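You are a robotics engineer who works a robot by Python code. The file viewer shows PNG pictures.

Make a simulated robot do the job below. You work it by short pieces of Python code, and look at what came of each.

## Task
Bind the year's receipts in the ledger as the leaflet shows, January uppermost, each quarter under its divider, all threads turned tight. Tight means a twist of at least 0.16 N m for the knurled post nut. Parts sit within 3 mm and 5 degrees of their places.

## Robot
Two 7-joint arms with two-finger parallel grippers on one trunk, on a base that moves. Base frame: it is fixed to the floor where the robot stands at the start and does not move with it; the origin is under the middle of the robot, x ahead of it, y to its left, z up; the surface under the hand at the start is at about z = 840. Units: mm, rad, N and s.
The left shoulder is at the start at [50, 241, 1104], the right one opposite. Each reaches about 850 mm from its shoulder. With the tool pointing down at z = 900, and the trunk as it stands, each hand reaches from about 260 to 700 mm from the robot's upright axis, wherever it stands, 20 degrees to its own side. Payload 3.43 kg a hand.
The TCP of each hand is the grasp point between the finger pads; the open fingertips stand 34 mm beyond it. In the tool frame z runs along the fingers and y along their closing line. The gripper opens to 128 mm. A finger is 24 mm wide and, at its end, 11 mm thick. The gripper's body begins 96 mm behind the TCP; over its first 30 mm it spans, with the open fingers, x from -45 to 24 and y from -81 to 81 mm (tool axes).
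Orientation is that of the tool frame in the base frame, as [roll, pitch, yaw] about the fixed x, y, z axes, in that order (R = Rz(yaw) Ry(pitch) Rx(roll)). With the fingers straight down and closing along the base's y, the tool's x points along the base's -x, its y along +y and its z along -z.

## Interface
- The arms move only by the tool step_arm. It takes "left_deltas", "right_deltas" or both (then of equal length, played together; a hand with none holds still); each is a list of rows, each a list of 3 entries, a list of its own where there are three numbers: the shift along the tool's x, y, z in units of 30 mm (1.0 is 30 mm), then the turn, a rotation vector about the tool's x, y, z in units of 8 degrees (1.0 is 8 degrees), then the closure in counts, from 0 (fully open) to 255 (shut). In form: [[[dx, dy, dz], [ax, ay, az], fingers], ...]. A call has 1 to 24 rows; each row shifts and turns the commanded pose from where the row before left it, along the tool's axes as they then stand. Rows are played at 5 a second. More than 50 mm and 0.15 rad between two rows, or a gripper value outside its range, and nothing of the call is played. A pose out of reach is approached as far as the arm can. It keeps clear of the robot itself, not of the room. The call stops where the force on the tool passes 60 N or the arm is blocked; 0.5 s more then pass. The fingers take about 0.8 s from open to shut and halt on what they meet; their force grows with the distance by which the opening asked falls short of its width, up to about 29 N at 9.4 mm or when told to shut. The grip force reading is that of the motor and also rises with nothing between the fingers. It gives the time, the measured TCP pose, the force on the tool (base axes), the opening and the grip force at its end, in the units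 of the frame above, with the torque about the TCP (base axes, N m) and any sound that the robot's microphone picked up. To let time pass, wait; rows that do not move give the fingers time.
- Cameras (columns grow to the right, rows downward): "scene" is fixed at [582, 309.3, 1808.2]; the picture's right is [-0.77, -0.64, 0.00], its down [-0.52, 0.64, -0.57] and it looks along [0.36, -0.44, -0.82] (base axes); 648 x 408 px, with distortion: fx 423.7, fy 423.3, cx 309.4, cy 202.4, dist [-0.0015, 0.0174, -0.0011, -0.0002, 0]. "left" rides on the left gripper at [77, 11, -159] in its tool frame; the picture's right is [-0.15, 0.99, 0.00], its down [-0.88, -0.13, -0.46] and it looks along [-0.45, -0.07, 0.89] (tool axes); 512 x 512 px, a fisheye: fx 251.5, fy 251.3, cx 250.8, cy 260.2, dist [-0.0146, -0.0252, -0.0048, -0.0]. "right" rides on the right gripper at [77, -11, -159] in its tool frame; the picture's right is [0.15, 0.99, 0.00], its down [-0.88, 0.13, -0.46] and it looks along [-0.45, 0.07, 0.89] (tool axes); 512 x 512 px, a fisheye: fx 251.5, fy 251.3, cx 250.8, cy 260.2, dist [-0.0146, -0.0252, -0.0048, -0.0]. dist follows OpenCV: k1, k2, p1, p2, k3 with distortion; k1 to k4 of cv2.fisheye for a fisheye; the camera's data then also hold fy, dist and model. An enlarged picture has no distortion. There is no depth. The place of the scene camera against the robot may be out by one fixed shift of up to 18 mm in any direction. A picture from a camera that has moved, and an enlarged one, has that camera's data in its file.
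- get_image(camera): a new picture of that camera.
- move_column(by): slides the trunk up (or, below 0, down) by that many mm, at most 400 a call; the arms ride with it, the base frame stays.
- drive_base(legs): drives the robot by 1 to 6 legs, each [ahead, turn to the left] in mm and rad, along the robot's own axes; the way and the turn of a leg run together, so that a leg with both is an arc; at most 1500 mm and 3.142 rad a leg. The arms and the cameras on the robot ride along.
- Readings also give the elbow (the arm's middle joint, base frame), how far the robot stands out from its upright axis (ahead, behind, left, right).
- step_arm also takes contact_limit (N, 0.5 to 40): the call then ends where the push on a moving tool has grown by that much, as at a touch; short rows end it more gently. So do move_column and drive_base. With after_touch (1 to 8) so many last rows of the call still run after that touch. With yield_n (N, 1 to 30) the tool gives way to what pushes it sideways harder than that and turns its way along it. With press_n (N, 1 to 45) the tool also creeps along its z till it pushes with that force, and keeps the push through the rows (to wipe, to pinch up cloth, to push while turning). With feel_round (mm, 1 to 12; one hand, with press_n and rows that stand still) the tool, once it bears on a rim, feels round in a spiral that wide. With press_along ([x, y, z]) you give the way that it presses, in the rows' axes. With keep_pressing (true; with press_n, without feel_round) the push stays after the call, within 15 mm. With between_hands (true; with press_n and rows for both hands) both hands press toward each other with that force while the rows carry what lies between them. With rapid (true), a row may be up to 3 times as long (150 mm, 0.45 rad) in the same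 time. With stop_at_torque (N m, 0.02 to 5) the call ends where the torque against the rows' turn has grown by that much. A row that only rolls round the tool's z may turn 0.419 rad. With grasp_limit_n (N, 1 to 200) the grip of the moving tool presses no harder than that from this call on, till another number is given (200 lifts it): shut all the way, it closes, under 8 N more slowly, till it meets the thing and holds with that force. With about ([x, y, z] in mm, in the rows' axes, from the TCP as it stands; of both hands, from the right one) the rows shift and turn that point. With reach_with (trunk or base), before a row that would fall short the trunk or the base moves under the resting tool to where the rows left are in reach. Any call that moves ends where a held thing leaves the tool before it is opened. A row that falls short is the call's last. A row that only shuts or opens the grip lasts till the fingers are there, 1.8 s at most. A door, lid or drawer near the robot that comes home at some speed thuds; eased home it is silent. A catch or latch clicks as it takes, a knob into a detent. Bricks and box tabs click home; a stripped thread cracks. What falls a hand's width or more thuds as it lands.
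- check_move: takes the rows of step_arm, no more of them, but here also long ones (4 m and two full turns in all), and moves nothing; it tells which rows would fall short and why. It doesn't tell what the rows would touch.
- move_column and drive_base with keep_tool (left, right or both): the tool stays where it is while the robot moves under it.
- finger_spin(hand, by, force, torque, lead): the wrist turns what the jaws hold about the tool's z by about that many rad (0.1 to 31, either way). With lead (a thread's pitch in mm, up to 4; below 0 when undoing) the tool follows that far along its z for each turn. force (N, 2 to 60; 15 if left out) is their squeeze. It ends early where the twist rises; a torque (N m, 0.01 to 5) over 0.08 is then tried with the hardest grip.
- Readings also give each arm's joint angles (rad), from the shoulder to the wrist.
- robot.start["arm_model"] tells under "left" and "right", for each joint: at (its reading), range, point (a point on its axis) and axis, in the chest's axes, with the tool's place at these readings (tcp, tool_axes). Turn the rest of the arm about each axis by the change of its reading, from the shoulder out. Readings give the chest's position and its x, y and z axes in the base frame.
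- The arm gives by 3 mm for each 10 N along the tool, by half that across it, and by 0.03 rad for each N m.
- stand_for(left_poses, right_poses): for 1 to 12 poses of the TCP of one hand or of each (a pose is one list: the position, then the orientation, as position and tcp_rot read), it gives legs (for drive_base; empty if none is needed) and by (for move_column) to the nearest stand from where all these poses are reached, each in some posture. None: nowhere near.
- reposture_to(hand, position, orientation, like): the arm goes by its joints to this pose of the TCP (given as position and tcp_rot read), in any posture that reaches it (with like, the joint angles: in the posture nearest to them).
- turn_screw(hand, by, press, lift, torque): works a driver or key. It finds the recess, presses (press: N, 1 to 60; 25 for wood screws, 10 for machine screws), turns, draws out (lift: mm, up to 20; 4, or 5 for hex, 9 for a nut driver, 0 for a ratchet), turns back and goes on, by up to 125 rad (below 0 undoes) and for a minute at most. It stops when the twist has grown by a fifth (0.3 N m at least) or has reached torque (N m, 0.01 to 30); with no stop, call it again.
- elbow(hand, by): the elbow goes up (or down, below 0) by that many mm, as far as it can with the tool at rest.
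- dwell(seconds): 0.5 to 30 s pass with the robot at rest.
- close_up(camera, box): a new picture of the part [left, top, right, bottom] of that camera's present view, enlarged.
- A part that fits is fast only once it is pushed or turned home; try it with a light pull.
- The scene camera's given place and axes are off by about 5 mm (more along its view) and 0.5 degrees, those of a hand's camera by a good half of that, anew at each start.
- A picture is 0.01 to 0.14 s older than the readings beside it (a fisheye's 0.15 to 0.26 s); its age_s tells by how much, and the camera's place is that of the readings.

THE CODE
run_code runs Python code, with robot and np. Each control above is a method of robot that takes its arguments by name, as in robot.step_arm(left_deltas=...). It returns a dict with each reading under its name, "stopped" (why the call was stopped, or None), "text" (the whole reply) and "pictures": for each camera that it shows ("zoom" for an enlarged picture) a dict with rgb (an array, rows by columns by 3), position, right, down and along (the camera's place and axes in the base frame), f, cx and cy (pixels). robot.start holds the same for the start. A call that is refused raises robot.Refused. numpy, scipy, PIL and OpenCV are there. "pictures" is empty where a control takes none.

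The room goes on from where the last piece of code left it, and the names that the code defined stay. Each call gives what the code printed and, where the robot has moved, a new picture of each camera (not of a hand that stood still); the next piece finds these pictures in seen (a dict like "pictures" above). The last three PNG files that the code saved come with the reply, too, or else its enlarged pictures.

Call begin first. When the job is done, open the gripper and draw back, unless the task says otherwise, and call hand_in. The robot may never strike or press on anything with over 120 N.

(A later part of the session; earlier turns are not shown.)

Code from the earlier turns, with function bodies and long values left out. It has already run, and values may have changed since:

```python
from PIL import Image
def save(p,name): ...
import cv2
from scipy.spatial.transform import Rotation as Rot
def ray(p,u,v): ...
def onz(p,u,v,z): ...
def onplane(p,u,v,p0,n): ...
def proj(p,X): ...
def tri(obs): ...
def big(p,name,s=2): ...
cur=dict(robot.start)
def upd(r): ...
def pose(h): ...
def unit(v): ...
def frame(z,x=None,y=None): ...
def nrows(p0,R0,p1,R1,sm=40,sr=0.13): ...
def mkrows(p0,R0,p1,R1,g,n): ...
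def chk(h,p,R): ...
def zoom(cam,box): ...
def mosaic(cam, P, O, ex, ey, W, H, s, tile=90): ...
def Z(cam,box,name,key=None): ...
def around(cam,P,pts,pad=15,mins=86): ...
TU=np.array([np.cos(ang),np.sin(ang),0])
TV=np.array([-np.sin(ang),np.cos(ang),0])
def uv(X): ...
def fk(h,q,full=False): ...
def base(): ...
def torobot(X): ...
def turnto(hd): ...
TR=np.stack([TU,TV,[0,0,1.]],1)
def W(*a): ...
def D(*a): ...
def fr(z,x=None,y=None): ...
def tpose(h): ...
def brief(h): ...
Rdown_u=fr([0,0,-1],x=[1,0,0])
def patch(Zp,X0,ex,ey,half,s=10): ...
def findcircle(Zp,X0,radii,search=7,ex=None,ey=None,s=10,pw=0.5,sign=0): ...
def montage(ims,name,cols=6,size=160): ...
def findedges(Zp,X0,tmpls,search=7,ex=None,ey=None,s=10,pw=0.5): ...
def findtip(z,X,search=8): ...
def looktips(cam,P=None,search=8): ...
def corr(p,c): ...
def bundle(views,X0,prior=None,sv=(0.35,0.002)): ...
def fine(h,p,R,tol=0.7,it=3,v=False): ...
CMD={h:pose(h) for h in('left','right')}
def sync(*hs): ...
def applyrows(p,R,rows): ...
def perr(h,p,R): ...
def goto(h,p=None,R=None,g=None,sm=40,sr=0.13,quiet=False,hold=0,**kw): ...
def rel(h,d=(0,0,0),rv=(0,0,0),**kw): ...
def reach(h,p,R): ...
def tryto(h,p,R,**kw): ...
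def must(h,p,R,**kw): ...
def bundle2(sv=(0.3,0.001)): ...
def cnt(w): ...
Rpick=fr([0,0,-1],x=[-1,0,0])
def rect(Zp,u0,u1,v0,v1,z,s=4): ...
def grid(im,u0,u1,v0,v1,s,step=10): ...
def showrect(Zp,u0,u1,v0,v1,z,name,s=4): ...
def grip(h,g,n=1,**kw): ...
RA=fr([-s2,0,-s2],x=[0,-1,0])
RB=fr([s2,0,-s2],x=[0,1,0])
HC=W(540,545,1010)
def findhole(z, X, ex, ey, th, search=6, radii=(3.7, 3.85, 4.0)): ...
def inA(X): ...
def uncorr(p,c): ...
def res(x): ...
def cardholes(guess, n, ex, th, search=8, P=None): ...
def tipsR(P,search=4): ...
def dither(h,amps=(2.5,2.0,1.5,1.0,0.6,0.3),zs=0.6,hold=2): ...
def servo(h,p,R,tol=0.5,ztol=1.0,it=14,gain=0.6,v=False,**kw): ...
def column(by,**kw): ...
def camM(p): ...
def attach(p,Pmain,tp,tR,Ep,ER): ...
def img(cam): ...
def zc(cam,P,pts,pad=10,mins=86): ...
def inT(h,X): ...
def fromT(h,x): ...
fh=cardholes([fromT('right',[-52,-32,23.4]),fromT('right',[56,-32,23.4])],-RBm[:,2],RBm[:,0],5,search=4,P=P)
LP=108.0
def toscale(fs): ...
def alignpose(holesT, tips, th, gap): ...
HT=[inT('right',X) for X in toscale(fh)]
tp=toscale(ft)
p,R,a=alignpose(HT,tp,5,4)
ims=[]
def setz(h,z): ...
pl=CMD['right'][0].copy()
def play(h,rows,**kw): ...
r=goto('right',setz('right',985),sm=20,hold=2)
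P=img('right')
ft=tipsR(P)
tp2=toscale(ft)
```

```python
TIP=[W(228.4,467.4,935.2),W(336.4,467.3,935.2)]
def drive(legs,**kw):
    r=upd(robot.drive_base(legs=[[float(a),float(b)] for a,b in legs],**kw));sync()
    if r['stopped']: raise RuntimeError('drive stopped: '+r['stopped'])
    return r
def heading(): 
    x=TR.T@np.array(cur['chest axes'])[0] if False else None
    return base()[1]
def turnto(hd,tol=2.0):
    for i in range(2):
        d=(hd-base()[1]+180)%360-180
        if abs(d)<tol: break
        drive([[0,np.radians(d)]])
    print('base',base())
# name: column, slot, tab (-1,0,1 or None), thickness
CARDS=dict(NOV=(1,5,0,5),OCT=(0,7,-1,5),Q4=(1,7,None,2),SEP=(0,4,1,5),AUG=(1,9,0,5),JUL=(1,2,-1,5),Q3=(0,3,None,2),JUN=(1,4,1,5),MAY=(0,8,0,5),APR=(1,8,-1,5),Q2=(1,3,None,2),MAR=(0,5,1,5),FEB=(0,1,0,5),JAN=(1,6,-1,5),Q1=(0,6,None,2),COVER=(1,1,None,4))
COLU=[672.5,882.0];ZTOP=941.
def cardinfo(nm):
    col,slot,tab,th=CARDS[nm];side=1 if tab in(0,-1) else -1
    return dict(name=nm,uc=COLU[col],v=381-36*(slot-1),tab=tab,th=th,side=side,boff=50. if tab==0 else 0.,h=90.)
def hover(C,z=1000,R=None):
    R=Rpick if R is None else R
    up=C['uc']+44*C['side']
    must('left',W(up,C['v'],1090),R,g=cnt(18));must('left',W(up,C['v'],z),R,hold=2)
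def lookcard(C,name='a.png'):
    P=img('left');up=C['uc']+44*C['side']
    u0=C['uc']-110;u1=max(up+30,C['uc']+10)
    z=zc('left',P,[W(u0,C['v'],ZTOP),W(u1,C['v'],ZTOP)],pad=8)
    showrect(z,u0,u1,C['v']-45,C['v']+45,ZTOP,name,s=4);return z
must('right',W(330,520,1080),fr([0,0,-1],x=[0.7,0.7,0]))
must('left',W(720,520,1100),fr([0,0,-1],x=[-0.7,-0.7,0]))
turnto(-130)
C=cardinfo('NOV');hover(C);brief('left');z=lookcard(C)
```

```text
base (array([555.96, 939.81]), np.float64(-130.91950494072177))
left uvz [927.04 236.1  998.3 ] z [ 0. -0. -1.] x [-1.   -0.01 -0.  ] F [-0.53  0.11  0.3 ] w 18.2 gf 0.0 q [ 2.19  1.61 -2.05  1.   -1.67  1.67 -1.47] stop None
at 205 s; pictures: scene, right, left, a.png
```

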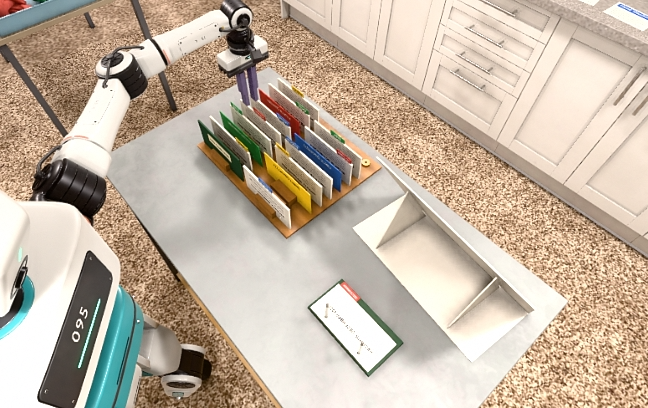

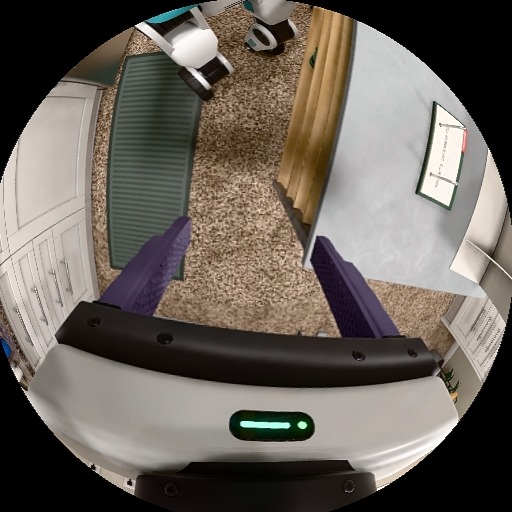

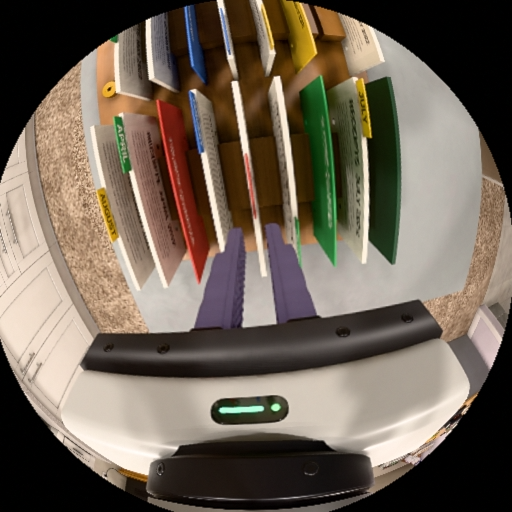

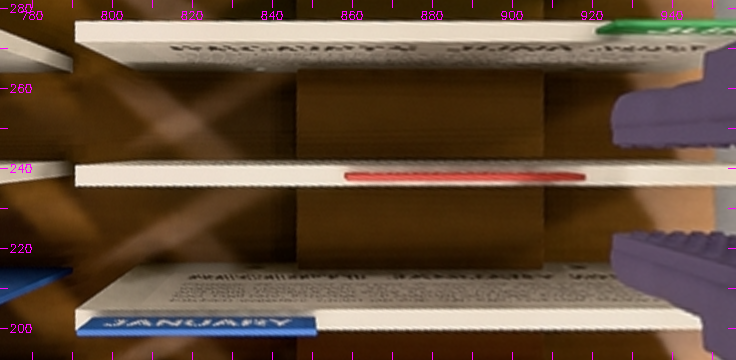

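```python
COLU=[672.5,886.0]
def stripfit(z,C,up):
    s=8;v=C['v'];th=C['th'];uc=C['uc'];out=[]
    cam=uv(z['position'])
    for ua in np.arange(uc-88,uc+88,8):
        if ua>up-22-4 : break
        if C['tab'] is not None:
            t0=uc+C['tab']*63.5;k=1.085
            if cam[0]+(t0-28-cam[0])*(k if t0-28<cam[0] else 1)-7<ua<cam[0]+(t0+28-cam[0])*(k if t0+28>cam[0] else 1)+7 and False: continue
        im=rect(z,ua-3,ua+3,v-14,v+10,C.get('ztop',ZTOP),s).astype(float)[::-1].mean(1)
        if im.std()==0: continue
        vv=v-14+(np.arange(len(im))+1)/s
        bg=np.median(im[(vv<v-th/2-6)],0);d=np.linalg.norm(im-bg,axis=1)
        w=(vv>v-th/2-6)&(vv<v+th/2+6);thr=max(18,0.45*d[w].max())
        i=np.where(w&(d>thr))[0]
        if len(i): out.append((ua,vv[i[0]]+th/2))
    out=np.array(out);med=np.median(out[:,1]);ok=np.abs(out[:,1]-med)<0.9
    return float(out[ok,1].mean()),out,ok
def pick(C,R=None):
    R=Rpick if R is None else R
    up=C['uc']+46*C['side'];zt=C.get('ztop',ZTOP)
    P=img('left');u0=C['uc']-105;u1=max(up+30,C['uc']+10)
    z=zc('left',P,[W(u0,C['v'],zt),W(u1,C['v'],zt)],pad=8)
    vc,out,ok=stripfit(z,C,up);print('strip',round(vc,1),out[:,1],ok.sum())
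    im=rect(z,u0,u1,C['v']-25,C['v']+25,zt,3);y=int((C['v']+25-vc)*3);cv2.line(im,(0,y),(25,y),(255,0,255),1);cv2.line(im,(im.shape[1]-25,y),(im.shape[1],y),(255,0,255),1)
    Image.fromarray(im).save('a.png')
    if abs(vc-C['v'])>5 or ok.sum()<2: raise RuntimeError('strip not sure')
    must('left',W(up,vc,zt+42),R)
    r=goto('left',W(up,vc,zt+9),R,contact_limit=4,hold=1,quiet=True)
    if r['stopped']: raise RuntimeError('touched on the way down')
    grip('left',255,2);brief('left')
    if not(C['th']-2.2<cur['left_width']<C['th']+0.8): raise RuntimeError('bad pinch')
    C['cA']=R.T@(W(C['uc'],vc,zt-C['h']/2)-CMD['left'][0])
    r=rel('left',[0,0,32],contact_limit=8)
    if r['stopped']: raise RuntimeError('stuck in slot')
    must('left',setz('left',1090),R)
C=cardinfo('NOV');pick(C)
```

```text
strip 238.2 [238.12 238.12 238.25 238.12 238.12 238.12 238.12 238.12 238.25 238.25 238.25 238.25 238.25 238.25] 14
left uvz [936.08 238.94 949.3 ] z [ 0.  0. -1.] x [-1.   -0.01 -0.  ] F [-0.66  1.41 -0.5 ] w 4.1 gf 29.3 q [ 2.08  1.62 -2.14  0.97 -1.56  1.51 -1.49] stop None
at 211 s; pictures: scene, left, a.png
```

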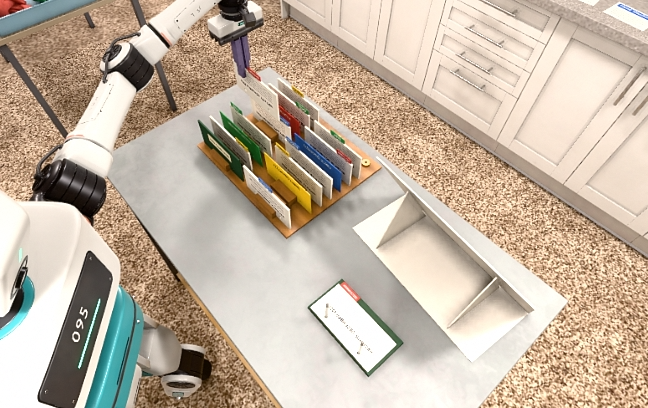

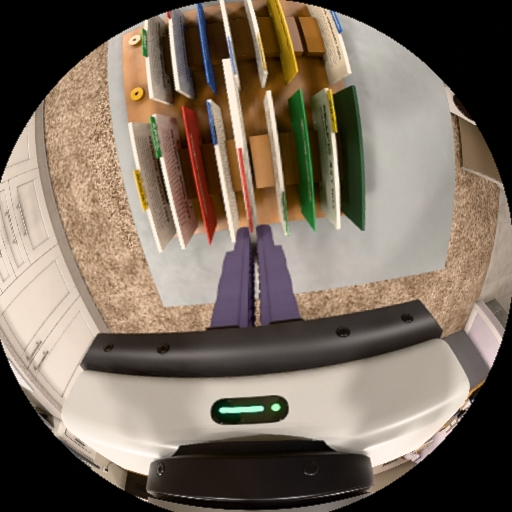

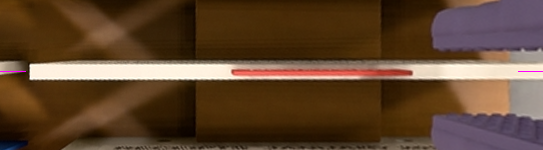

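```python
def chest(): return np.array(cur['chest position'])
def carryback():
    # pull the left hand in toward its shoulder, then face the table again
    ax=np.array(cur['chest axes']);b=cur['robot x, y, heading'];c,s=np.cos(b[2]),np.sin(b[2])
    sh=np.array([b[0]+50*c-241*s,b[1]+50*s+241*c,0]);p=CMD['left'][0].copy();d=p-sh;d[2]=0
    if np.linalg.norm(d)>470: p=p-d*(1-470/np.linalg.norm(d))
    p[2]=1095;must('left',p,CMD['left'][1]);turnto(-90)
def present(C):
    must('left',W(700,500,1095),fr([-0.2,0,-1],x=[-0.7,-0.7,0]))
    must('left',HC-RA@C['cA'],RA)
    must('right',W(380,550,1100),fr([0.4,0,-1],x=[0.4,0.9,0]),g=cnt(C['h']+15))
    must('right',HC-RB[:,2]*70-RB[:,0]*C['boff']*0.5,RB,hold=2)
def holesA(C,P,search=7,guess=None):
    pA,RAm=CMD['left'];n=RAm[:,1];hy=C['h']/2-C.get('he',13)
    g=guess or [pA+RAm@(C['cA']+[sx*54,C['th']/2,hy]) for sx in(1,-1)]
    fs=cardholes(g,n,-RAm[:,0],C['th'],search=search,P=P);sp=np.linalg.norm(fs[0]['X']-fs[1]['X'])
    return fs,toscale(fs),sp
def handover(C,prot=5.5,force=12):
    P=img('right');fs,X,sp=holesA(C,P);HB=[inT('right',x) for x in X];print('holes in B',HB,round(sp,1),[round(f['score'],1) for f in fs])
    C['vis']=[f['vis'] for f in fs]
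    save(zc('right',P,[HC+RB@[a,b,0] for a in(-75,100) for b in(-50,60)],pad=5),'b.png')
    if abs(sp-LP)>2.5 or abs(HB[0][1]-HB[1][1])>4: montage(C['vis'],'a.png');raise RuntimeError('holes not sure')
    zt=34-prot-C['th'];hy=C['h']/2-C.get('he',13)
    yaw=np.arctan2(HB[1][1]-HB[0][1],HB[1][0]-HB[0][0])
    R=CMD['right'][1]@Rot.from_rotvec([0,0,yaw]).as_matrix()
    tgt=(X[0]+X[1])/2-R@np.array([C['boff'],-hy,zt])
    goto('right',tgt-R[:,2]*22,R,quiet=True)
    r=goto('right',tgt,R,contact_limit=4,hold=1,quiet=True)
    if r['stopped']: raise RuntimeError('touched at handover')
    grip('right',cnt(C['h']+3),1);grip('right',cnt(C['h']-15),3,grasp_limit_n=force)
    w,f=cur['right_width'],cur['right_gripper_force'];print('B width',w,f,'F',cur['right_wrist_force'])
    if not(C['h']-3<w<C['h']+1.5 and f>force*0.7): raise RuntimeError('bad edge grip')
    grip('left',cnt(18),2);rel('left',-RA[:,2]*50)
    if abs(cur['right_width']-w)>1: raise RuntimeError('width changed')
    C['HT']=[np.array([C['boff']+sx*54,-hy,zt]) for sx in(-1,1)]
carryback();present(C);handover(C);montage(C['vis'],'a.png')
```

```text
base (array([558.65, 944.05]), np.float64(-89.60924791178941))
holes in B [array([-32.6 , -35.13,  64.86]), array([ 75.4 , -35.13,  64.86])] 109.3 [5.4, 4.3]
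B width 89.6 10.1 F [-0.7, -0.6, -0.8]
at 230 s; pictures: scene, right, left, b.png, a.png
```

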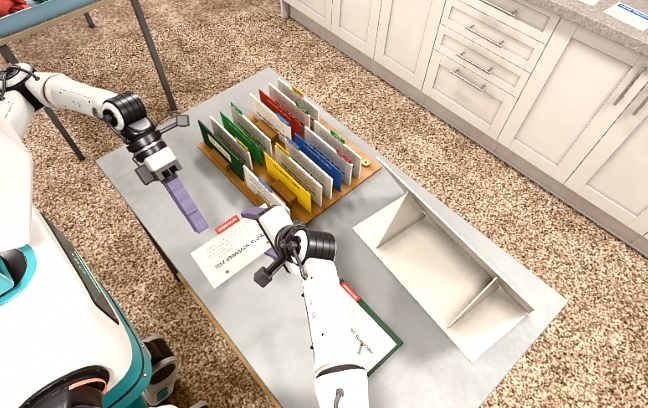

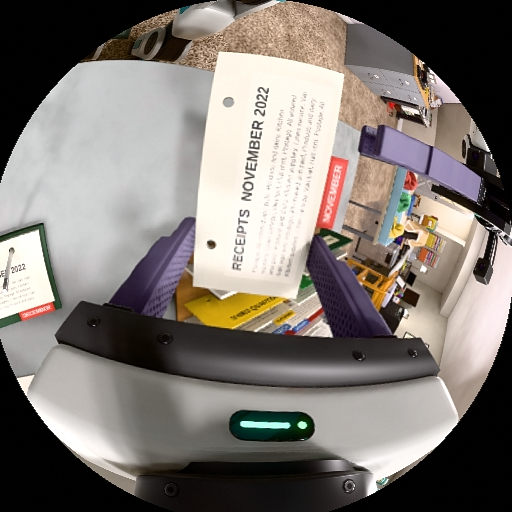

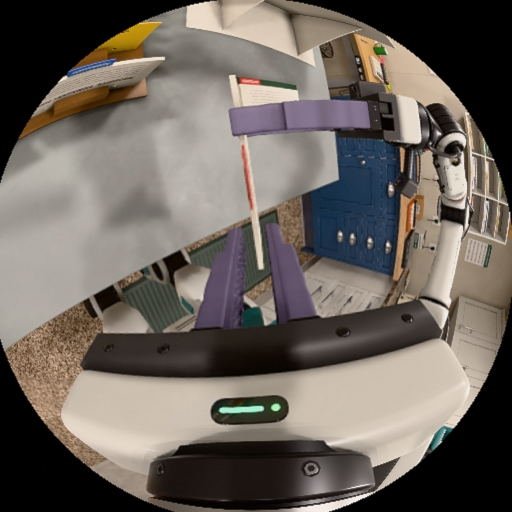

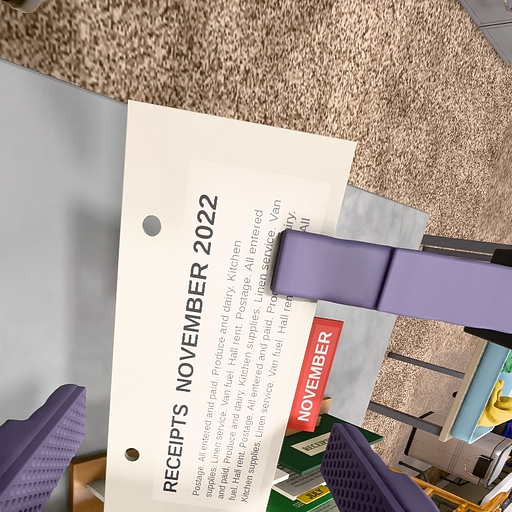

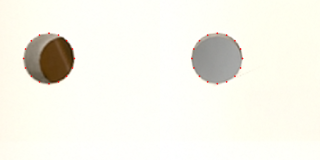

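```python
STACK=[('DEC',5,1)];ZB=846.0
def thread(C):
    global TIP
    th=C['th'];zt=C['HT'][0][2];zv=935.2+9+th+zt
    hy=-C['HT'][0][1];edge=C['h']/2
    tv=(uv(TIP[0])[1]+uv(TIP[1])[1])/2;tu=(uv(TIP[0])[0]+uv(TIP[1])[0])/2
    must('right',W(390,480,1040),fr([0.2,0,-1],x=[0.7,0.7,0]))
    must('right',W(tu+4,tv-edge-9,1000),Rdown_u);must('right',W(tu+4,tv-edge-9,zv),Rdown_u,hold=2)
    P=img('right');RBm=CMD['right'][1]
    fh=cardholes([fromT('right',x) for x in C['HT']],-RBm[:,2],RBm[:,0],th,search=4,P=P);ft=tipsR(P,5)
    sh,st=np.linalg.norm(fh[0]['X']-fh[1]['X']),np.linalg.norm(ft[0]['X']-ft[1]['X'])
    HT=[inT('right',X) for X in toscale(fh)];tp=toscale(ft);vis=[f['vis'] for f in fh+ft]
    print('holes',HT,round(sh,1),'tips',[uv(x) for x in tp],round(st,1),[round(f['score'],1) for f in fh+ft])
    if abs(sh-LP)>1.8 or abs(st-LP)>1.8 or abs(uv(tp[0])[1]-uv(tp[1])[1])>4: montage(vis,'a.png');raise RuntimeError('measure not sure')
    C['HT']=HT;C['tp']=tp
    p,R,a=alignpose(HT,tp,th,4)
    goto('right',p+[0,0,4],R,quiet=True,sm=20);goto('right',p,R,hold=1,quiet=True)
    r=goto('right',p-[0,0,4+th+3],R,contact_limit=2.5,sm=3,hold=1,quiet=True)
    P=img('right');offs=[]
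    for X in HT:
        X=fromT('right',X);zz=zc('right',P,[X]);f=findtip(zz,np.array([X[0],X[1],tp[0][2]]),2.0);vis.append(f['vis']);offs.append(TR.T@(f['X']-X))
    montage(vis,'a.png');C['offs']=offs;print('post - hole',offs,'stopped',r['stopped'])
    if r['stopped']: raise RuntimeError('did not thread')
    TIP=[np.array([t[0],t[1],935.2]) for t in tp]
def lower(C):
    th=C['th'];zt=C['HT'][0][2];top=ZB+sum(s[1] for s in STACK)
    # highest thing under the tab-side finger
    obst=ZB;z=ZB;want=-1 if C['boff'] else 0
    for nm,t,tab in STACK:
        if tab==want: obst=z+t/2+0.8
        z+=t
    zf=max(top+0.7+th+zt,obst+34+1.0)
    r=goto('right',setz('right',zf+4),contact_limit=4,sm=8,quiet=True)
    if r['stopped']: raise RuntimeError('stopped on the posts')
    r=goto('right',setz('right',zf),contact_limit=3,sm=1.5,hold=1,quiet=True)
    print('release at',round(CMD['right'][0][2],1),'drop',round(CMD['right'][0][2]-zt-th-top,1),'F',cur['right_wrist_force'],'w',cur['right_width'])
    r=grip('right',cnt(C['h']+10),3)
    r=goto('right',setz('right',990),sm=20,hold=1,quiet=True)
    STACK.append((C['name'],th,C['tab']))
    goto('right',W(uv(TIP[0])[0]+54,440,990),Rdown_u,hold=1,quiet=True)
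    P=img('right');save(zc('right',P,[W(180,370,top),W(390,480,top)]),'c.png')
thread(C)
```

```text
holes [array([ -5.07, -31.85,  23.  ]), array([102.92, -32.45,  23.  ])] 108.3 tips [array([227.77, 467.18, 937.14]), array([335.77, 466.79, 937.14])] 109.1 [3.0, 3.9, 2.3, 3.3]
right uvz [232.92 435.73 961.7 ] z [ 0.  0. -1.] x [ 1.   -0.01  0.  ] F [ 0.12 -0.69 -1.1 ] w 89.6 gf 10.5 q [ 1.94  0.88 -2.15  1.55 -1.32  1.3  -0.98] stop stopped in row 4 (right hand): the force on the tool changed by as much as was asked; the commanded pose now lies on the row's line, as far along as the tool got
   err [0.37 0.44 4.56] [ 0.21 -0.06 -0.22]
post - hole [array([ 1.4 , -1.4 , -1.56]), array([ 0.2 , -0.7 , -1.56])] stopped stopped in row 4 (right hand): the force on the tool changed by as much as was asked; the commanded pose now lies on the row's line, as far along as the tool got
Traceback (most recent call last):
  File "code52", line 43, in <module>
    thread(C)
    ~~~~~~^^^
  File "code52", line 24, in thread
    if r['stopped']: raise RuntimeError('did not thread')
                     ^^^^^^^^^^^^^^^^^^^^^^^^^^^^^^^^^^^^
RuntimeError: did not thread
at 237 s; pictures: scene, right, a.png
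```

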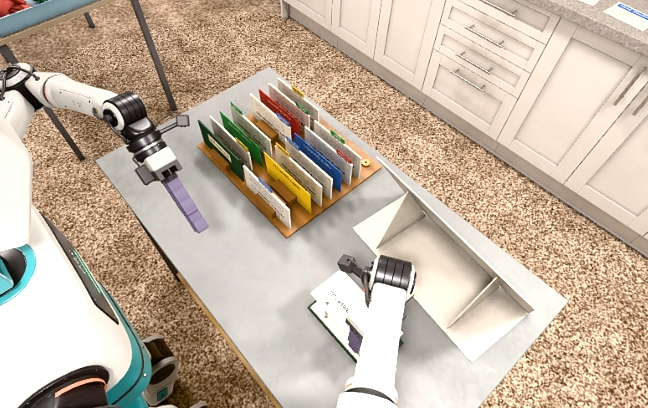

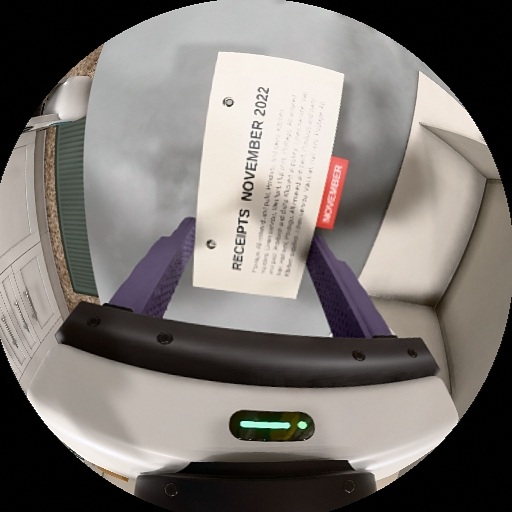

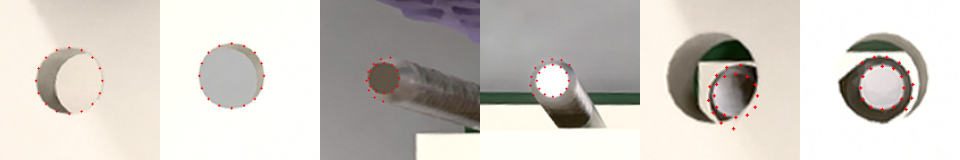

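```python
def postoffs(C,ztip,vis):
    P=img('right');out=[]
    for X in C['HT']:
        X=fromT('right',X);zz=zc('right',P,[X])
        f=findtip(zz,np.array([X[0],X[1],ztip]),2.2);vis.append(f['vis']);out.append((TR.T@(f['X']-X))[:2])
    return np.array(out)
def recentre(C,o,dz=0,useyaw=True):
    R=CMD['right'][1];mid=fromT('right',(C['HT'][0]+C['HT'][1])/2)
    a=float(np.clip((o[1,1]-o[0,1])/LP,-0.012,0.012)) if useyaw else 0
    du=o[1,0];dv=o[:,1].mean() if useyaw else o[1,1]
    R2=Rot.from_rotvec([0,0,a]).as_matrix()@R
    p=mid+D(du,dv,dz)-R2@((C['HT'][0]+C['HT'][1])/2)
    return goto('right',p,R2,hold=1,quiet=True)
def finishthread(C,ztip):
    vis=[];zt=C['HT'][0][2];zend=ztip+zt-3.5
    for k in range(4):
        r=goto('right',setz('right',zend),contact_limit=3,sm=2,hold=1,quiet=True)
        o=postoffs(C,ztip,vis);print('post - hole',o.ravel(),'z',round(CMD['right'][0][2],1),bool(r['stopped']))
        if not r['stopped']: break
        recentre(C,o,dz=1.0,useyaw=bool(C['boff']) or CMD['right'][0][2]<ztip+zt+2.5)
    else:
        montage(vis,'a.png');raise RuntimeError('did not thread')
    if np.abs(o[:,1]).max()>0.5 or abs(o[1,0])>0.5:
        recentre(C,o*0.8);o=postoffs(C,ztip,vis);print('centred',o.ravel())
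    return vis
recentre(C,np.array([[0,-1.2],[0.2,-0.55]]),dz=1.0)
vis=finishthread(C,936.0);montage(vis,'a.png')
```

```text
post - hole [ 1.9 -1.1  0.5 -1.4] z 955.5 False
centred [ 1.5 -1.   0.6 -0.1]
at 239 s; pictures: scene, right, a.png
```

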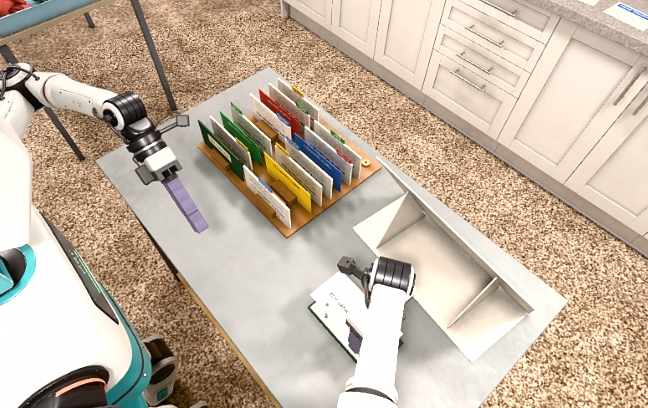

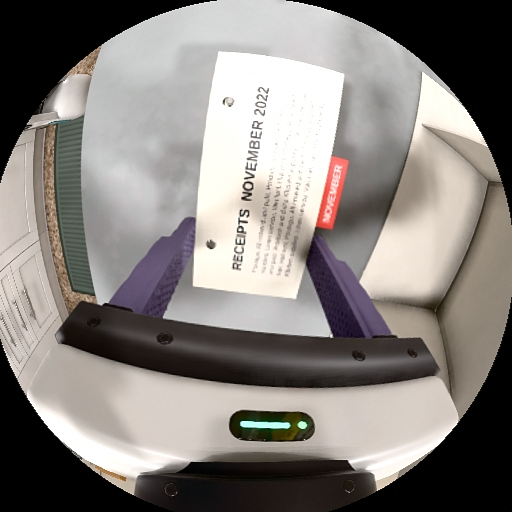

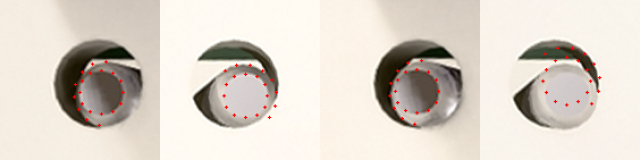

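```python
def meanF(h,s=1.0):
    r=upd(robot.dwell(seconds=s));return TR.T@np.array(r.get(h+'_mean force',r[h+'_wrist_force']))
print(meanF('right'),uv(CMD['right'][0]),tpose('right')[0]);vis=[]
for d in[(0.3,-0.7,0),(0,0,-3)]:
    rel('right',D(d),hold=2);print(postoffs(C,934.2,vis).ravel(),meanF('right'),uv(CMD['right'][0]),tpose('right')[0])
montage(vis,'a.png')
```

```text
[ 0.14 -0.08 -0.56] [233.27 433.23 955.5 ] [232.87 435.42 956.1 ]
[1.1 0.6 0.8 0.3] [-0.06 -0.05 -0.44] [233.57 432.53 955.5 ] [232.42 434.02 956.7 ]
[0.9 0.7 0.6 0.4] [ 0.13  0.14 -0.58] [233.57 432.53 952.5 ] [232.34 434.41 953.4 ]
at 244 s; pictures: scene, a.png
```

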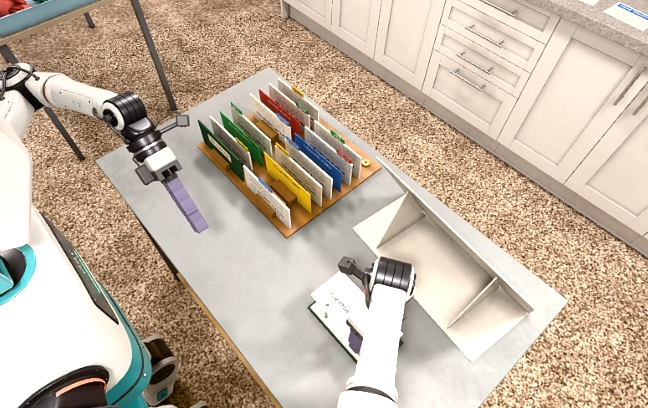

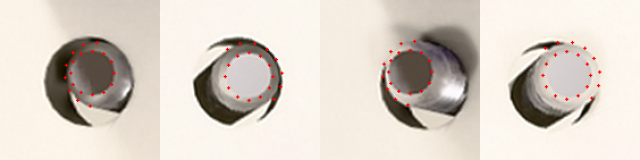

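```python
TIP=[W(228.2,467.0,935.2),W(336.2,466.8,935.2)]
lower(C);print(STACK)
```

```text
right uvz [232.31 433.49 886.4 ] z [ 0.  0. -1.] x [ 1. -0.  0.] F [ 0.15 -0.28  0.9 ] w 89.6 gf 10.5 q [ 1.78  0.84 -2.16  1.5  -1.39  1.16 -0.98] stop stopped in row 2 (right hand): the force on the tool changed by as much as was asked; the commanded pose now lies on the row's line, as far along as the tool got
   err [-1.26  0.96  5.4 ] [ 0.26 -0.    0.08]
release at 885.0 drop 6.0 F [0.1, -0.3, 0.9] w 89.6
[('DEC', 5, 1), ('NOV', 5, 0)]
at 251 s; pictures: scene, right, c.png
```

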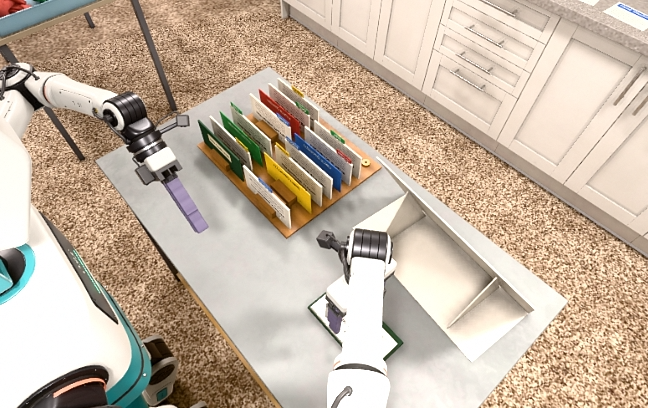

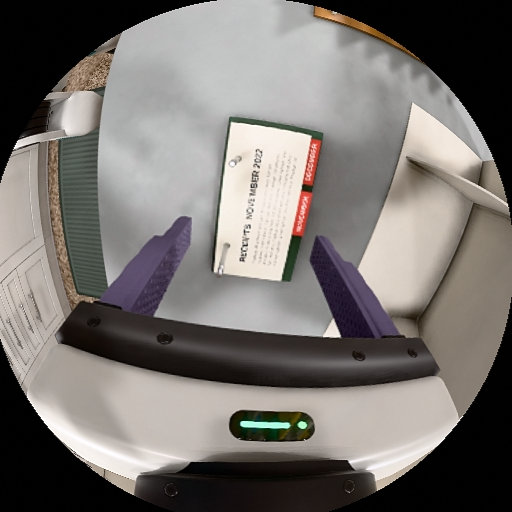

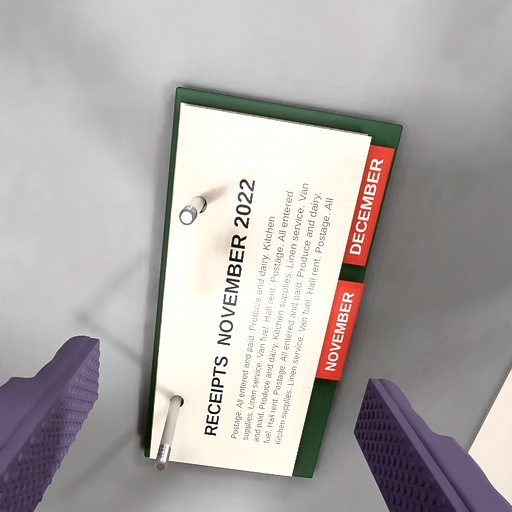

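```python
def thread(C):
    global TIP
    th=C['th'];zt=C['HT'][0][2];zv=935.2+9+th+zt;edge=C['h']/2
    tv=(uv(TIP[0])[1]+uv(TIP[1])[1])/2;tu=(uv(TIP[0])[0]+uv(TIP[1])[0])/2
    off=C.get('he',13)-13
    must('right',W(390,480,1040),fr([0.2,0,-1],x=[0.7,0.7,0]))
    must('right',W(tu+4,tv-edge-9,1000),Rdown_u);must('right',W(tu+4,tv-edge-9,zv),Rdown_u,hold=2)
    P=img('right');RBm=CMD['right'][1]
    fh=cardholes([fromT('right',x) for x in C['HT']],-RBm[:,2],RBm[:,0],th,search=4,P=P);ft=tipsR(P,5)
    sh,st=np.linalg.norm(fh[0]['X']-fh[1]['X']),np.linalg.norm(ft[0]['X']-ft[1]['X'])
    HT=[inT('right',X) for X in toscale(fh)];tp=toscale(ft);vis=[f['vis'] for f in fh+ft]
    print('holes',HT,round(sh,1),'tips',[uv(x) for x in tp],round(st,1),[round(f['score'],1) for f in fh+ft])
    if abs(sh-LP)>2.0 or abs(st-LP)>2.0 or abs(uv(tp[0])[1]-uv(tp[1])[1])>4: montage(vis,'a.png');raise RuntimeError('measure not sure')
    C['HT']=HT;C['tp']=tp
    p,R,a=alignpose(HT,tp,th,4);p=p+D(0.3,-0.4,0)
    goto('right',p+[0,0,4],R,quiet=True,sm=20);goto('right',p,R,hold=1,quiet=True)
    TIP=[np.array([t[0],t[1],935.2]) for t in tp]
    vis+=finishthread(C,tp[0][2]-1.0);montage(vis,'a.png',cols=8,size=110)
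def finishthread(C,ztip):
    vis=[];zt=C['HT'][0][2];zend=ztip+zt-3.5
    for k in range(5):
        r=goto('right',setz('right',zend),contact_limit=3,sm=2,hold=1,quiet=True)
        o=postoffs(C,ztip,vis);print('post - hole',o.ravel(),'z',round(CMD['right'][0][2],1),bool(r['stopped']))
        if not r['stopped']: break
        recentre(C,o,dz=1.5,useyaw=bool(C['boff']) or CMD['right'][0][2]<ztip+zt+2.5)
    else:
        montage(vis,'a.png');raise RuntimeError('did not thread')
    if abs(o[:,1].mean())>0.6 or abs(o[1,0])>0.6: recentre(C,o*0.6)
    return vis
def lower(C):
    th=C['th'];zt=C['HT'][0][2];top=ZB+sum(s[1] for s in STACK)
    zf=top+34+1.2
    for k in range(3):
        r=goto('right',setz('right',zf+4),contact_limit=4,sm=8,quiet=True)
        if not r['stopped']: break
        raise RuntimeError('stopped on the posts')
    r=goto('right',setz('right',zf),contact_limit=3,sm=1.5,hold=1,quiet=True)
    print('release at',round(CMD['right'][0][2],1),'drop',round(CMD['right'][0][2]-zt-th-top,1),'F',cur['right_wrist_force'],'w',cur['right_width'])
    if r['stopped']: rel('right',[0,0,1])
    r=grip('right',cnt(C['h']+10),3)
    r=goto('right',setz('right',990),sm=20,hold=1,quiet=True)
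    STACK.append((C['name'],th,C['tab']))
    goto('right',W(uv(TIP[0])[0]+54,440,990),Rdown_u,hold=1,quiet=True)
    P=img('right');save(zc('right',P,[W(180,370,top),W(390,480,top)]),'c.png')
def ready():
    must('right',W(330,520,1080),fr([0,0,-1],x=[0.7,0.7,0]))
    must('left',W(720,520,1100),fr([0,0,-1],x=[-0.7,-0.7,0]))
def fetch(nm,hd):
    C=cardinfo(nm);C['v']+=0.5;ready();turnto(hd);hover(C);pick(C);return C
C=fetch('OCT',-147);carryback();present(C);handover(C,prot=4.5)
```

```text
base (array([558.11, 943.14]), np.float64(-146.79043586584558))
strip 162.6 [162.25 162.38 162.5  162.5  162.5  162.5  162.62 162.62 162.62 162.62 162.75 162.75 162.88 163.  ] 14
left uvz [718.74 163.87 947.6 ] z [-0.  0. -1.] x [-1.  0.  0.] F [-0.76  3.11  0.5 ] w 3.9 gf 29.0 q [ 1.39  1.61 -1.49  1.   -1.51  1.49 -1.2 ] stop None
base (array([558.75, 937.87]), np.float64(-88.69251543958009))
holes in B [array([-54.47, -31.93,  63.26]), array([ 53.53, -31.73,  63.26])] 110.1 [5.3, 4.6]
B width 89.6 10.7 F [-0.6, -0.1, 0.7]
at 287 s; pictures: scene, right, a.png, b.png
```

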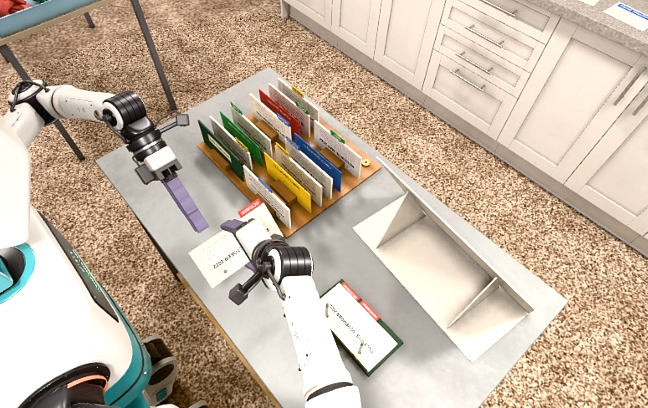

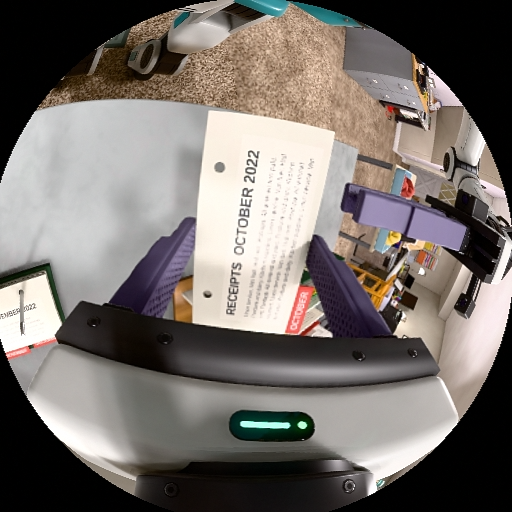

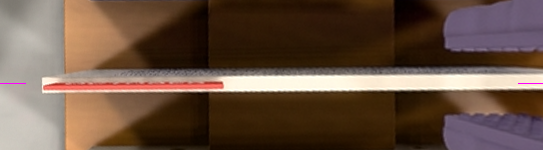

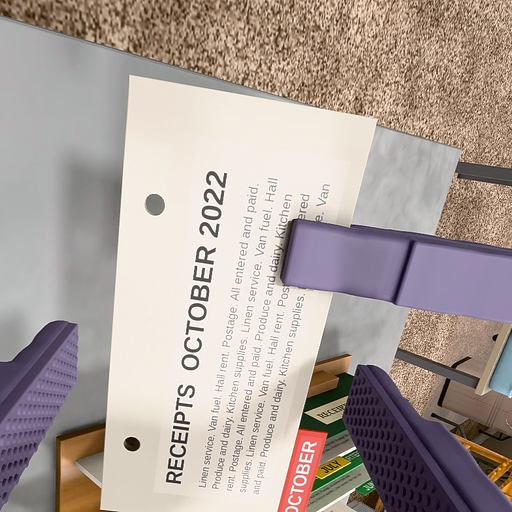

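```python
thread(C);lower(C)
```

```text
holes [array([-52.92, -31.73,  23.84]), array([ 55.08, -31.83,  23.84])] 108.4 tips [array([227.6 , 465.85, 935.91]), array([335.6 , 465.35, 935.91])] 108.4 [4.3, 2.4, 2.1, 3.4]
post - hole [-0.3  0.5  0.2  0.8] z 955.3 False
release at 891.2 drop 6.4 F [1.3, 0.3, -0.3] w 89.6
at 303 s; pictures: scene, right, a.png, c.png
```

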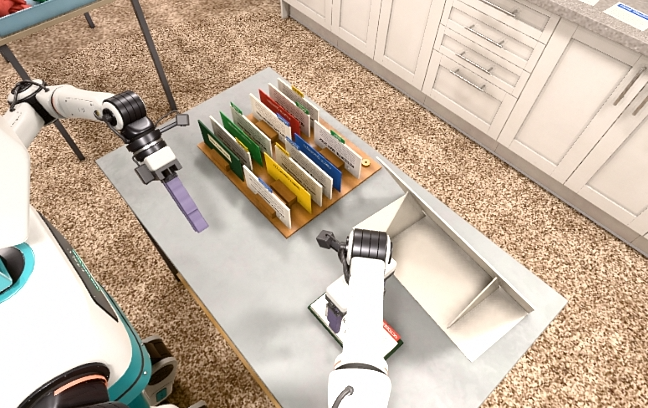

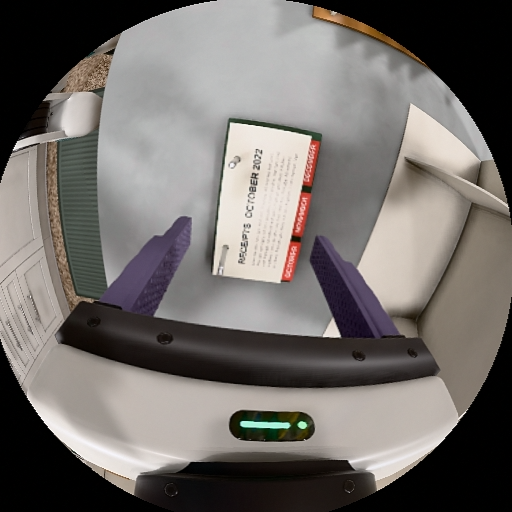

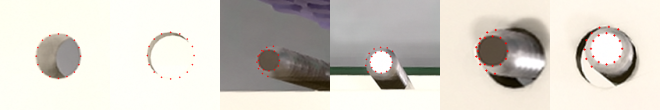

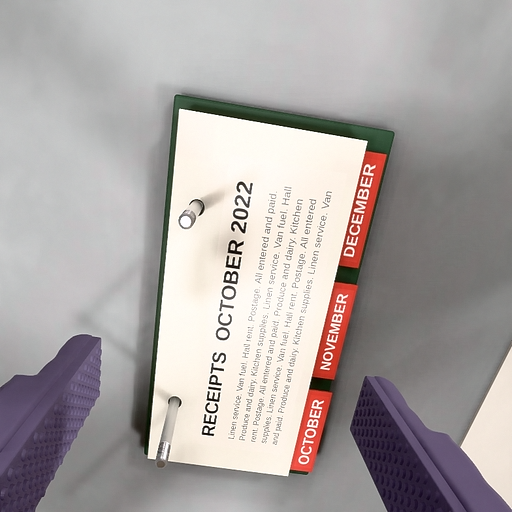

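```python
def pick(C,R=None):
    R=Rpick if R is None else R
    up=C['uc']+46*C['side'];zt=C.get('ztop',ZTOP)
    P=img('left');u0=C['uc']-105;u1=max(up+30,C['uc']+10)
    z=zc('left',P,[W(u0,C['v'],zt),W(u1,C['v'],zt)],pad=8)
    vc,out,ok=stripfit(z,C,up)
    if ok.sum()>6: vc=float(np.polyval(np.polyfit(out[ok,0],out[ok,1],1),up))
    print('strip',round(vc,1),out[:,1],ok.sum())
    im=rect(z,u0,u1,C['v']-25,C['v']+25,zt,3);y=int((C['v']+25-vc)*3);cv2.line(im,(0,y),(25,y),(255,0,255),1);cv2.line(im,(im.shape[1]-25,y),(im.shape[1],y),(255,0,255),1)
    Image.fromarray(im).save('a.png')
    if abs(vc-C['v'])>5.5 or ok.sum()<2: raise RuntimeError('strip not sure')
    must('left',W(up,vc+0.4,zt+42),R)
    r=goto('left',W(up,vc+0.4,zt+9),R,contact_limit=4,hold=1,quiet=True)
    if r['stopped']: raise RuntimeError('touched on the way down')
    grip('left',255,2);brief('left')
    if not(C['th']-2.2<cur['left_width']<C['th']+0.8): raise RuntimeError('bad pinch')
    C['cA']=R.T@(W(C['uc'],vc+0.4,zt-C['h']/2)-CMD['left'][0])
    r=rel('left',[0,0,32],contact_limit=8)
    if r['stopped']: raise RuntimeError('stuck in slot')
    must('left',setz('left',1085),R)
def hover(C,z=1000,R=None):
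    R=Rpick if R is None else R
    up=C['uc']+46*C['side']
    must('left',W(up,C['v']+30,1060),R,g=cnt(13+C['th']));must('left',W(up,C['v'],z),R,hold=2)
C=fetch('Q4',-152);carryback();present(C)
P=img('right');fs,X,sp=holesA(C,P);print([inT('right',x) for x in X],sp,[(f['r'],f['score']) for f in fs]);montage([f['vis'] for f in fs],'c.png')
zq=zc('right',P,[HC+RB@[a,b,0] for a in(-100,100) for b in(-50,50)],pad=5);save(zq,'b.png')
```

```text
base (array([559.73, 943.73]), np.float64(-152.11894336056224))
strip 166.5 [166.5 166.5 166.5] 3
left uvz [842.71 167.78 951.8 ] z [-0. -0. -1.] x [-1. -0.  0.] F [ 0.77 -0.88  0.6 ] w 1.0 gf 29.4 q [ 1.3   1.85 -1.58  0.78 -1.32  1.43 -1.57] stop None
base (array([552.2 , 939.23]), np.float64(-89.9530225888679))
[array([-57.03, -36.63,  68.38]), array([ 50.97, -36.33,  68.38])] 108.30041551166865 [(4.0, 3.128885507583618), (3.9, 2.9828929901123047)]
at 335 s; pictures: scene, right, left, a.png, c.png, b.png
```

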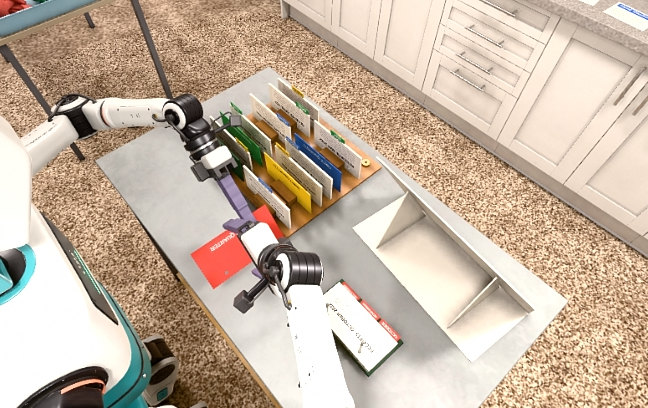

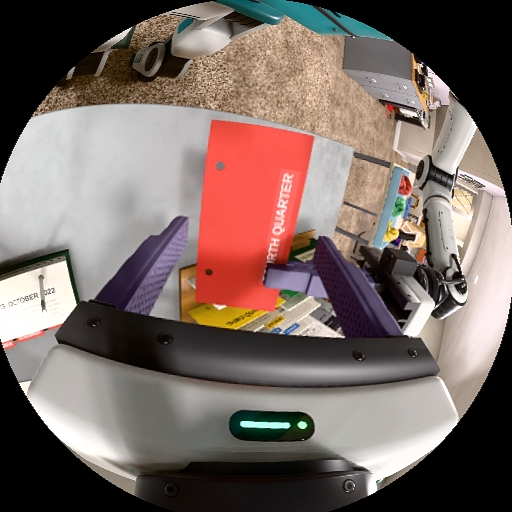

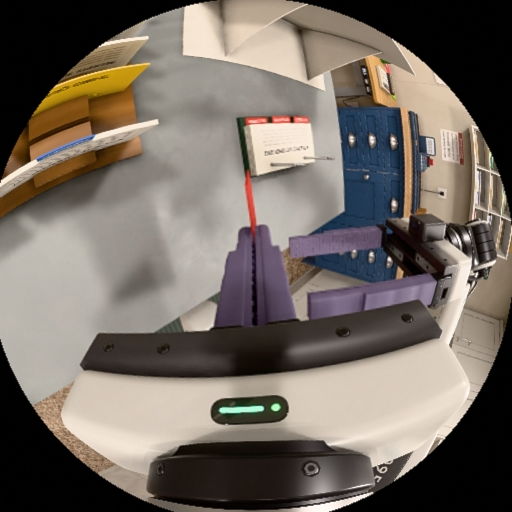

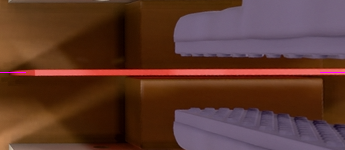

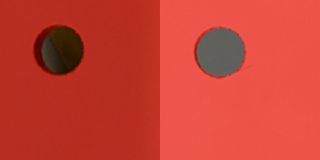

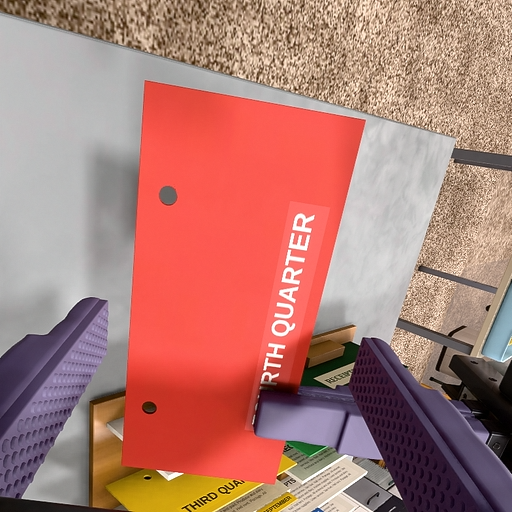

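```python
nn=CMD['left'][1][:,1]
print([inT('right',onplane(zq,a,b,X[0],nn)) for a,b in[(145,81),(365,120),(122,466),(276,484)]])
c=[inT('right',onplane(zq,a,b,X[0],nn)) for a,b in[(145,81),(365,120)]]
assert abs(c[1][1]-c[0][1]-90)<2
handover(C,prot=5);thread(C);lower(C)
```

```text
[array([ 91.83, -49.09,  68.38]), array([91.67, 40.91, 68.38]), array([-98.01, -49.2 ,  68.38]), array([-97.61,  40.94,  68.38])]
holes in B [array([-57.03, -36.63,  68.38]), array([ 50.97, -36.33,  68.38])] 108.3 [3.2, 3.1]
B width 89.3 9.8 F [-0.1, 0.6, 0.1]
holes [array([-53.98, -31.87,  27.67]), array([ 54.02, -31.77,  27.67])] 107.6 tips [array([229.71, 466.06, 936.09]), array([337.71, 465.76, 936.09])] 108.5 [3.0, 4.8, 2.4, 3.3]
post - hole [ 1.   0.6 -0.3  0.1] z 959.3 False
release at 896.2 drop 5.5 F [0.1, 0.5, -0.2] w 89.3
at 355 s; pictures: scene, right, left, b.png, a.png, c.png
```

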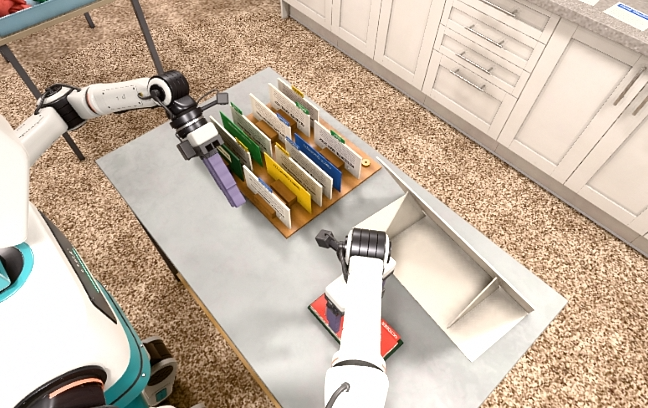

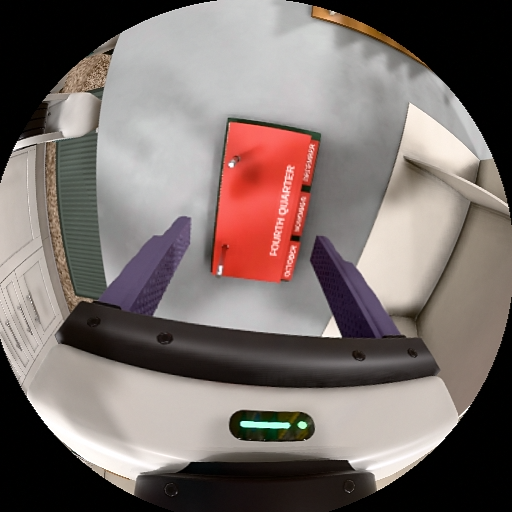

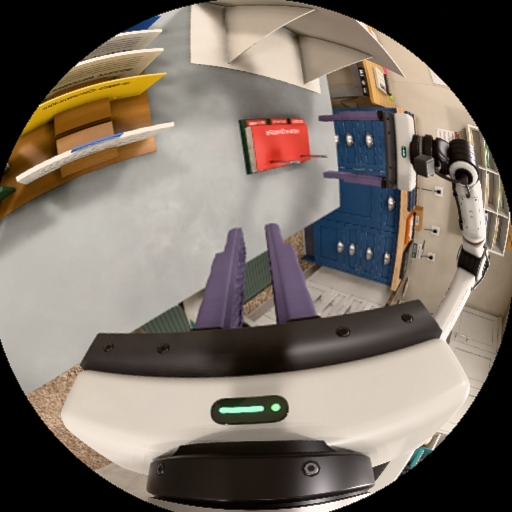

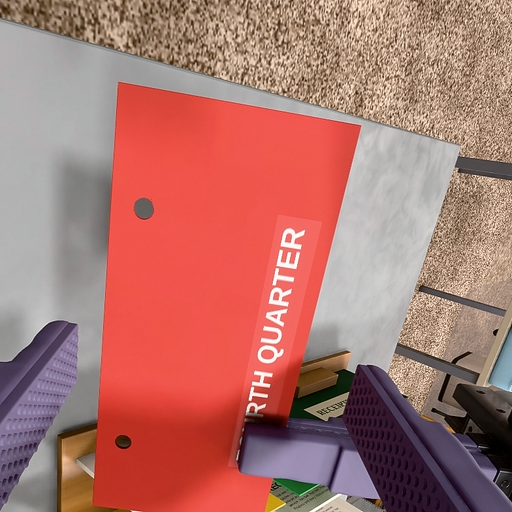

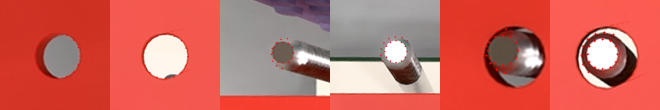

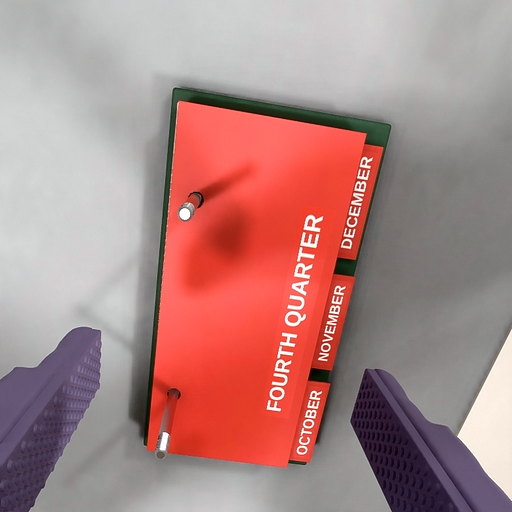

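```python
def cycle(nm,hd):
    C=fetch(nm,hd);globals()['C']=C;carryback();present(C);handover(C,prot=4.8);thread(C);lower(C)
    import os
    os.remove('b.png');return C
C=cycle('SEP',-115)
```

```text
base (array([554.63, 939.87]), np.float64(-114.8766866770587))
strip 269.7 [269.62 269.62 269.75] 3
left uvz [626.99 271.72 950.5 ] z [-0.  0. -1.] x [-1.   -0.01  0.  ] F [0.62 1.64 0.3 ] w 4.3 gf 29.2 q [ 1.51  0.74 -1.53  1.11 -1.61  1.55 -0.76] stop None
base (array([557.61, 936.85]), np.float64(-89.89572680935483))
holes in B [array([-55.68, -33.28,  67.29]), array([ 52.32, -33.48,  67.29])] 108.1 [5.3, 4.6]
B width 89.5 10.9 F [-0.7, 0.5, -0.9]
holes [array([-53.76, -31.75,  24.7 ]), array([ 54.24, -32.15,  24.7 ])] 107.7 tips [array([227.3 , 466.01, 934.48]), array([335.3 , 466.01, 934.48])] 107.6 [4.3, 4.7, 2.3, 3.2]
post - hole [-0.6 -0.2  0.5  0.3] z 954.7 False
release at 898.2 drop 5.5 F [0.1, 0.9, 1.1] w 89.5
at 400 s; pictures: scene, a.png, c.png
```

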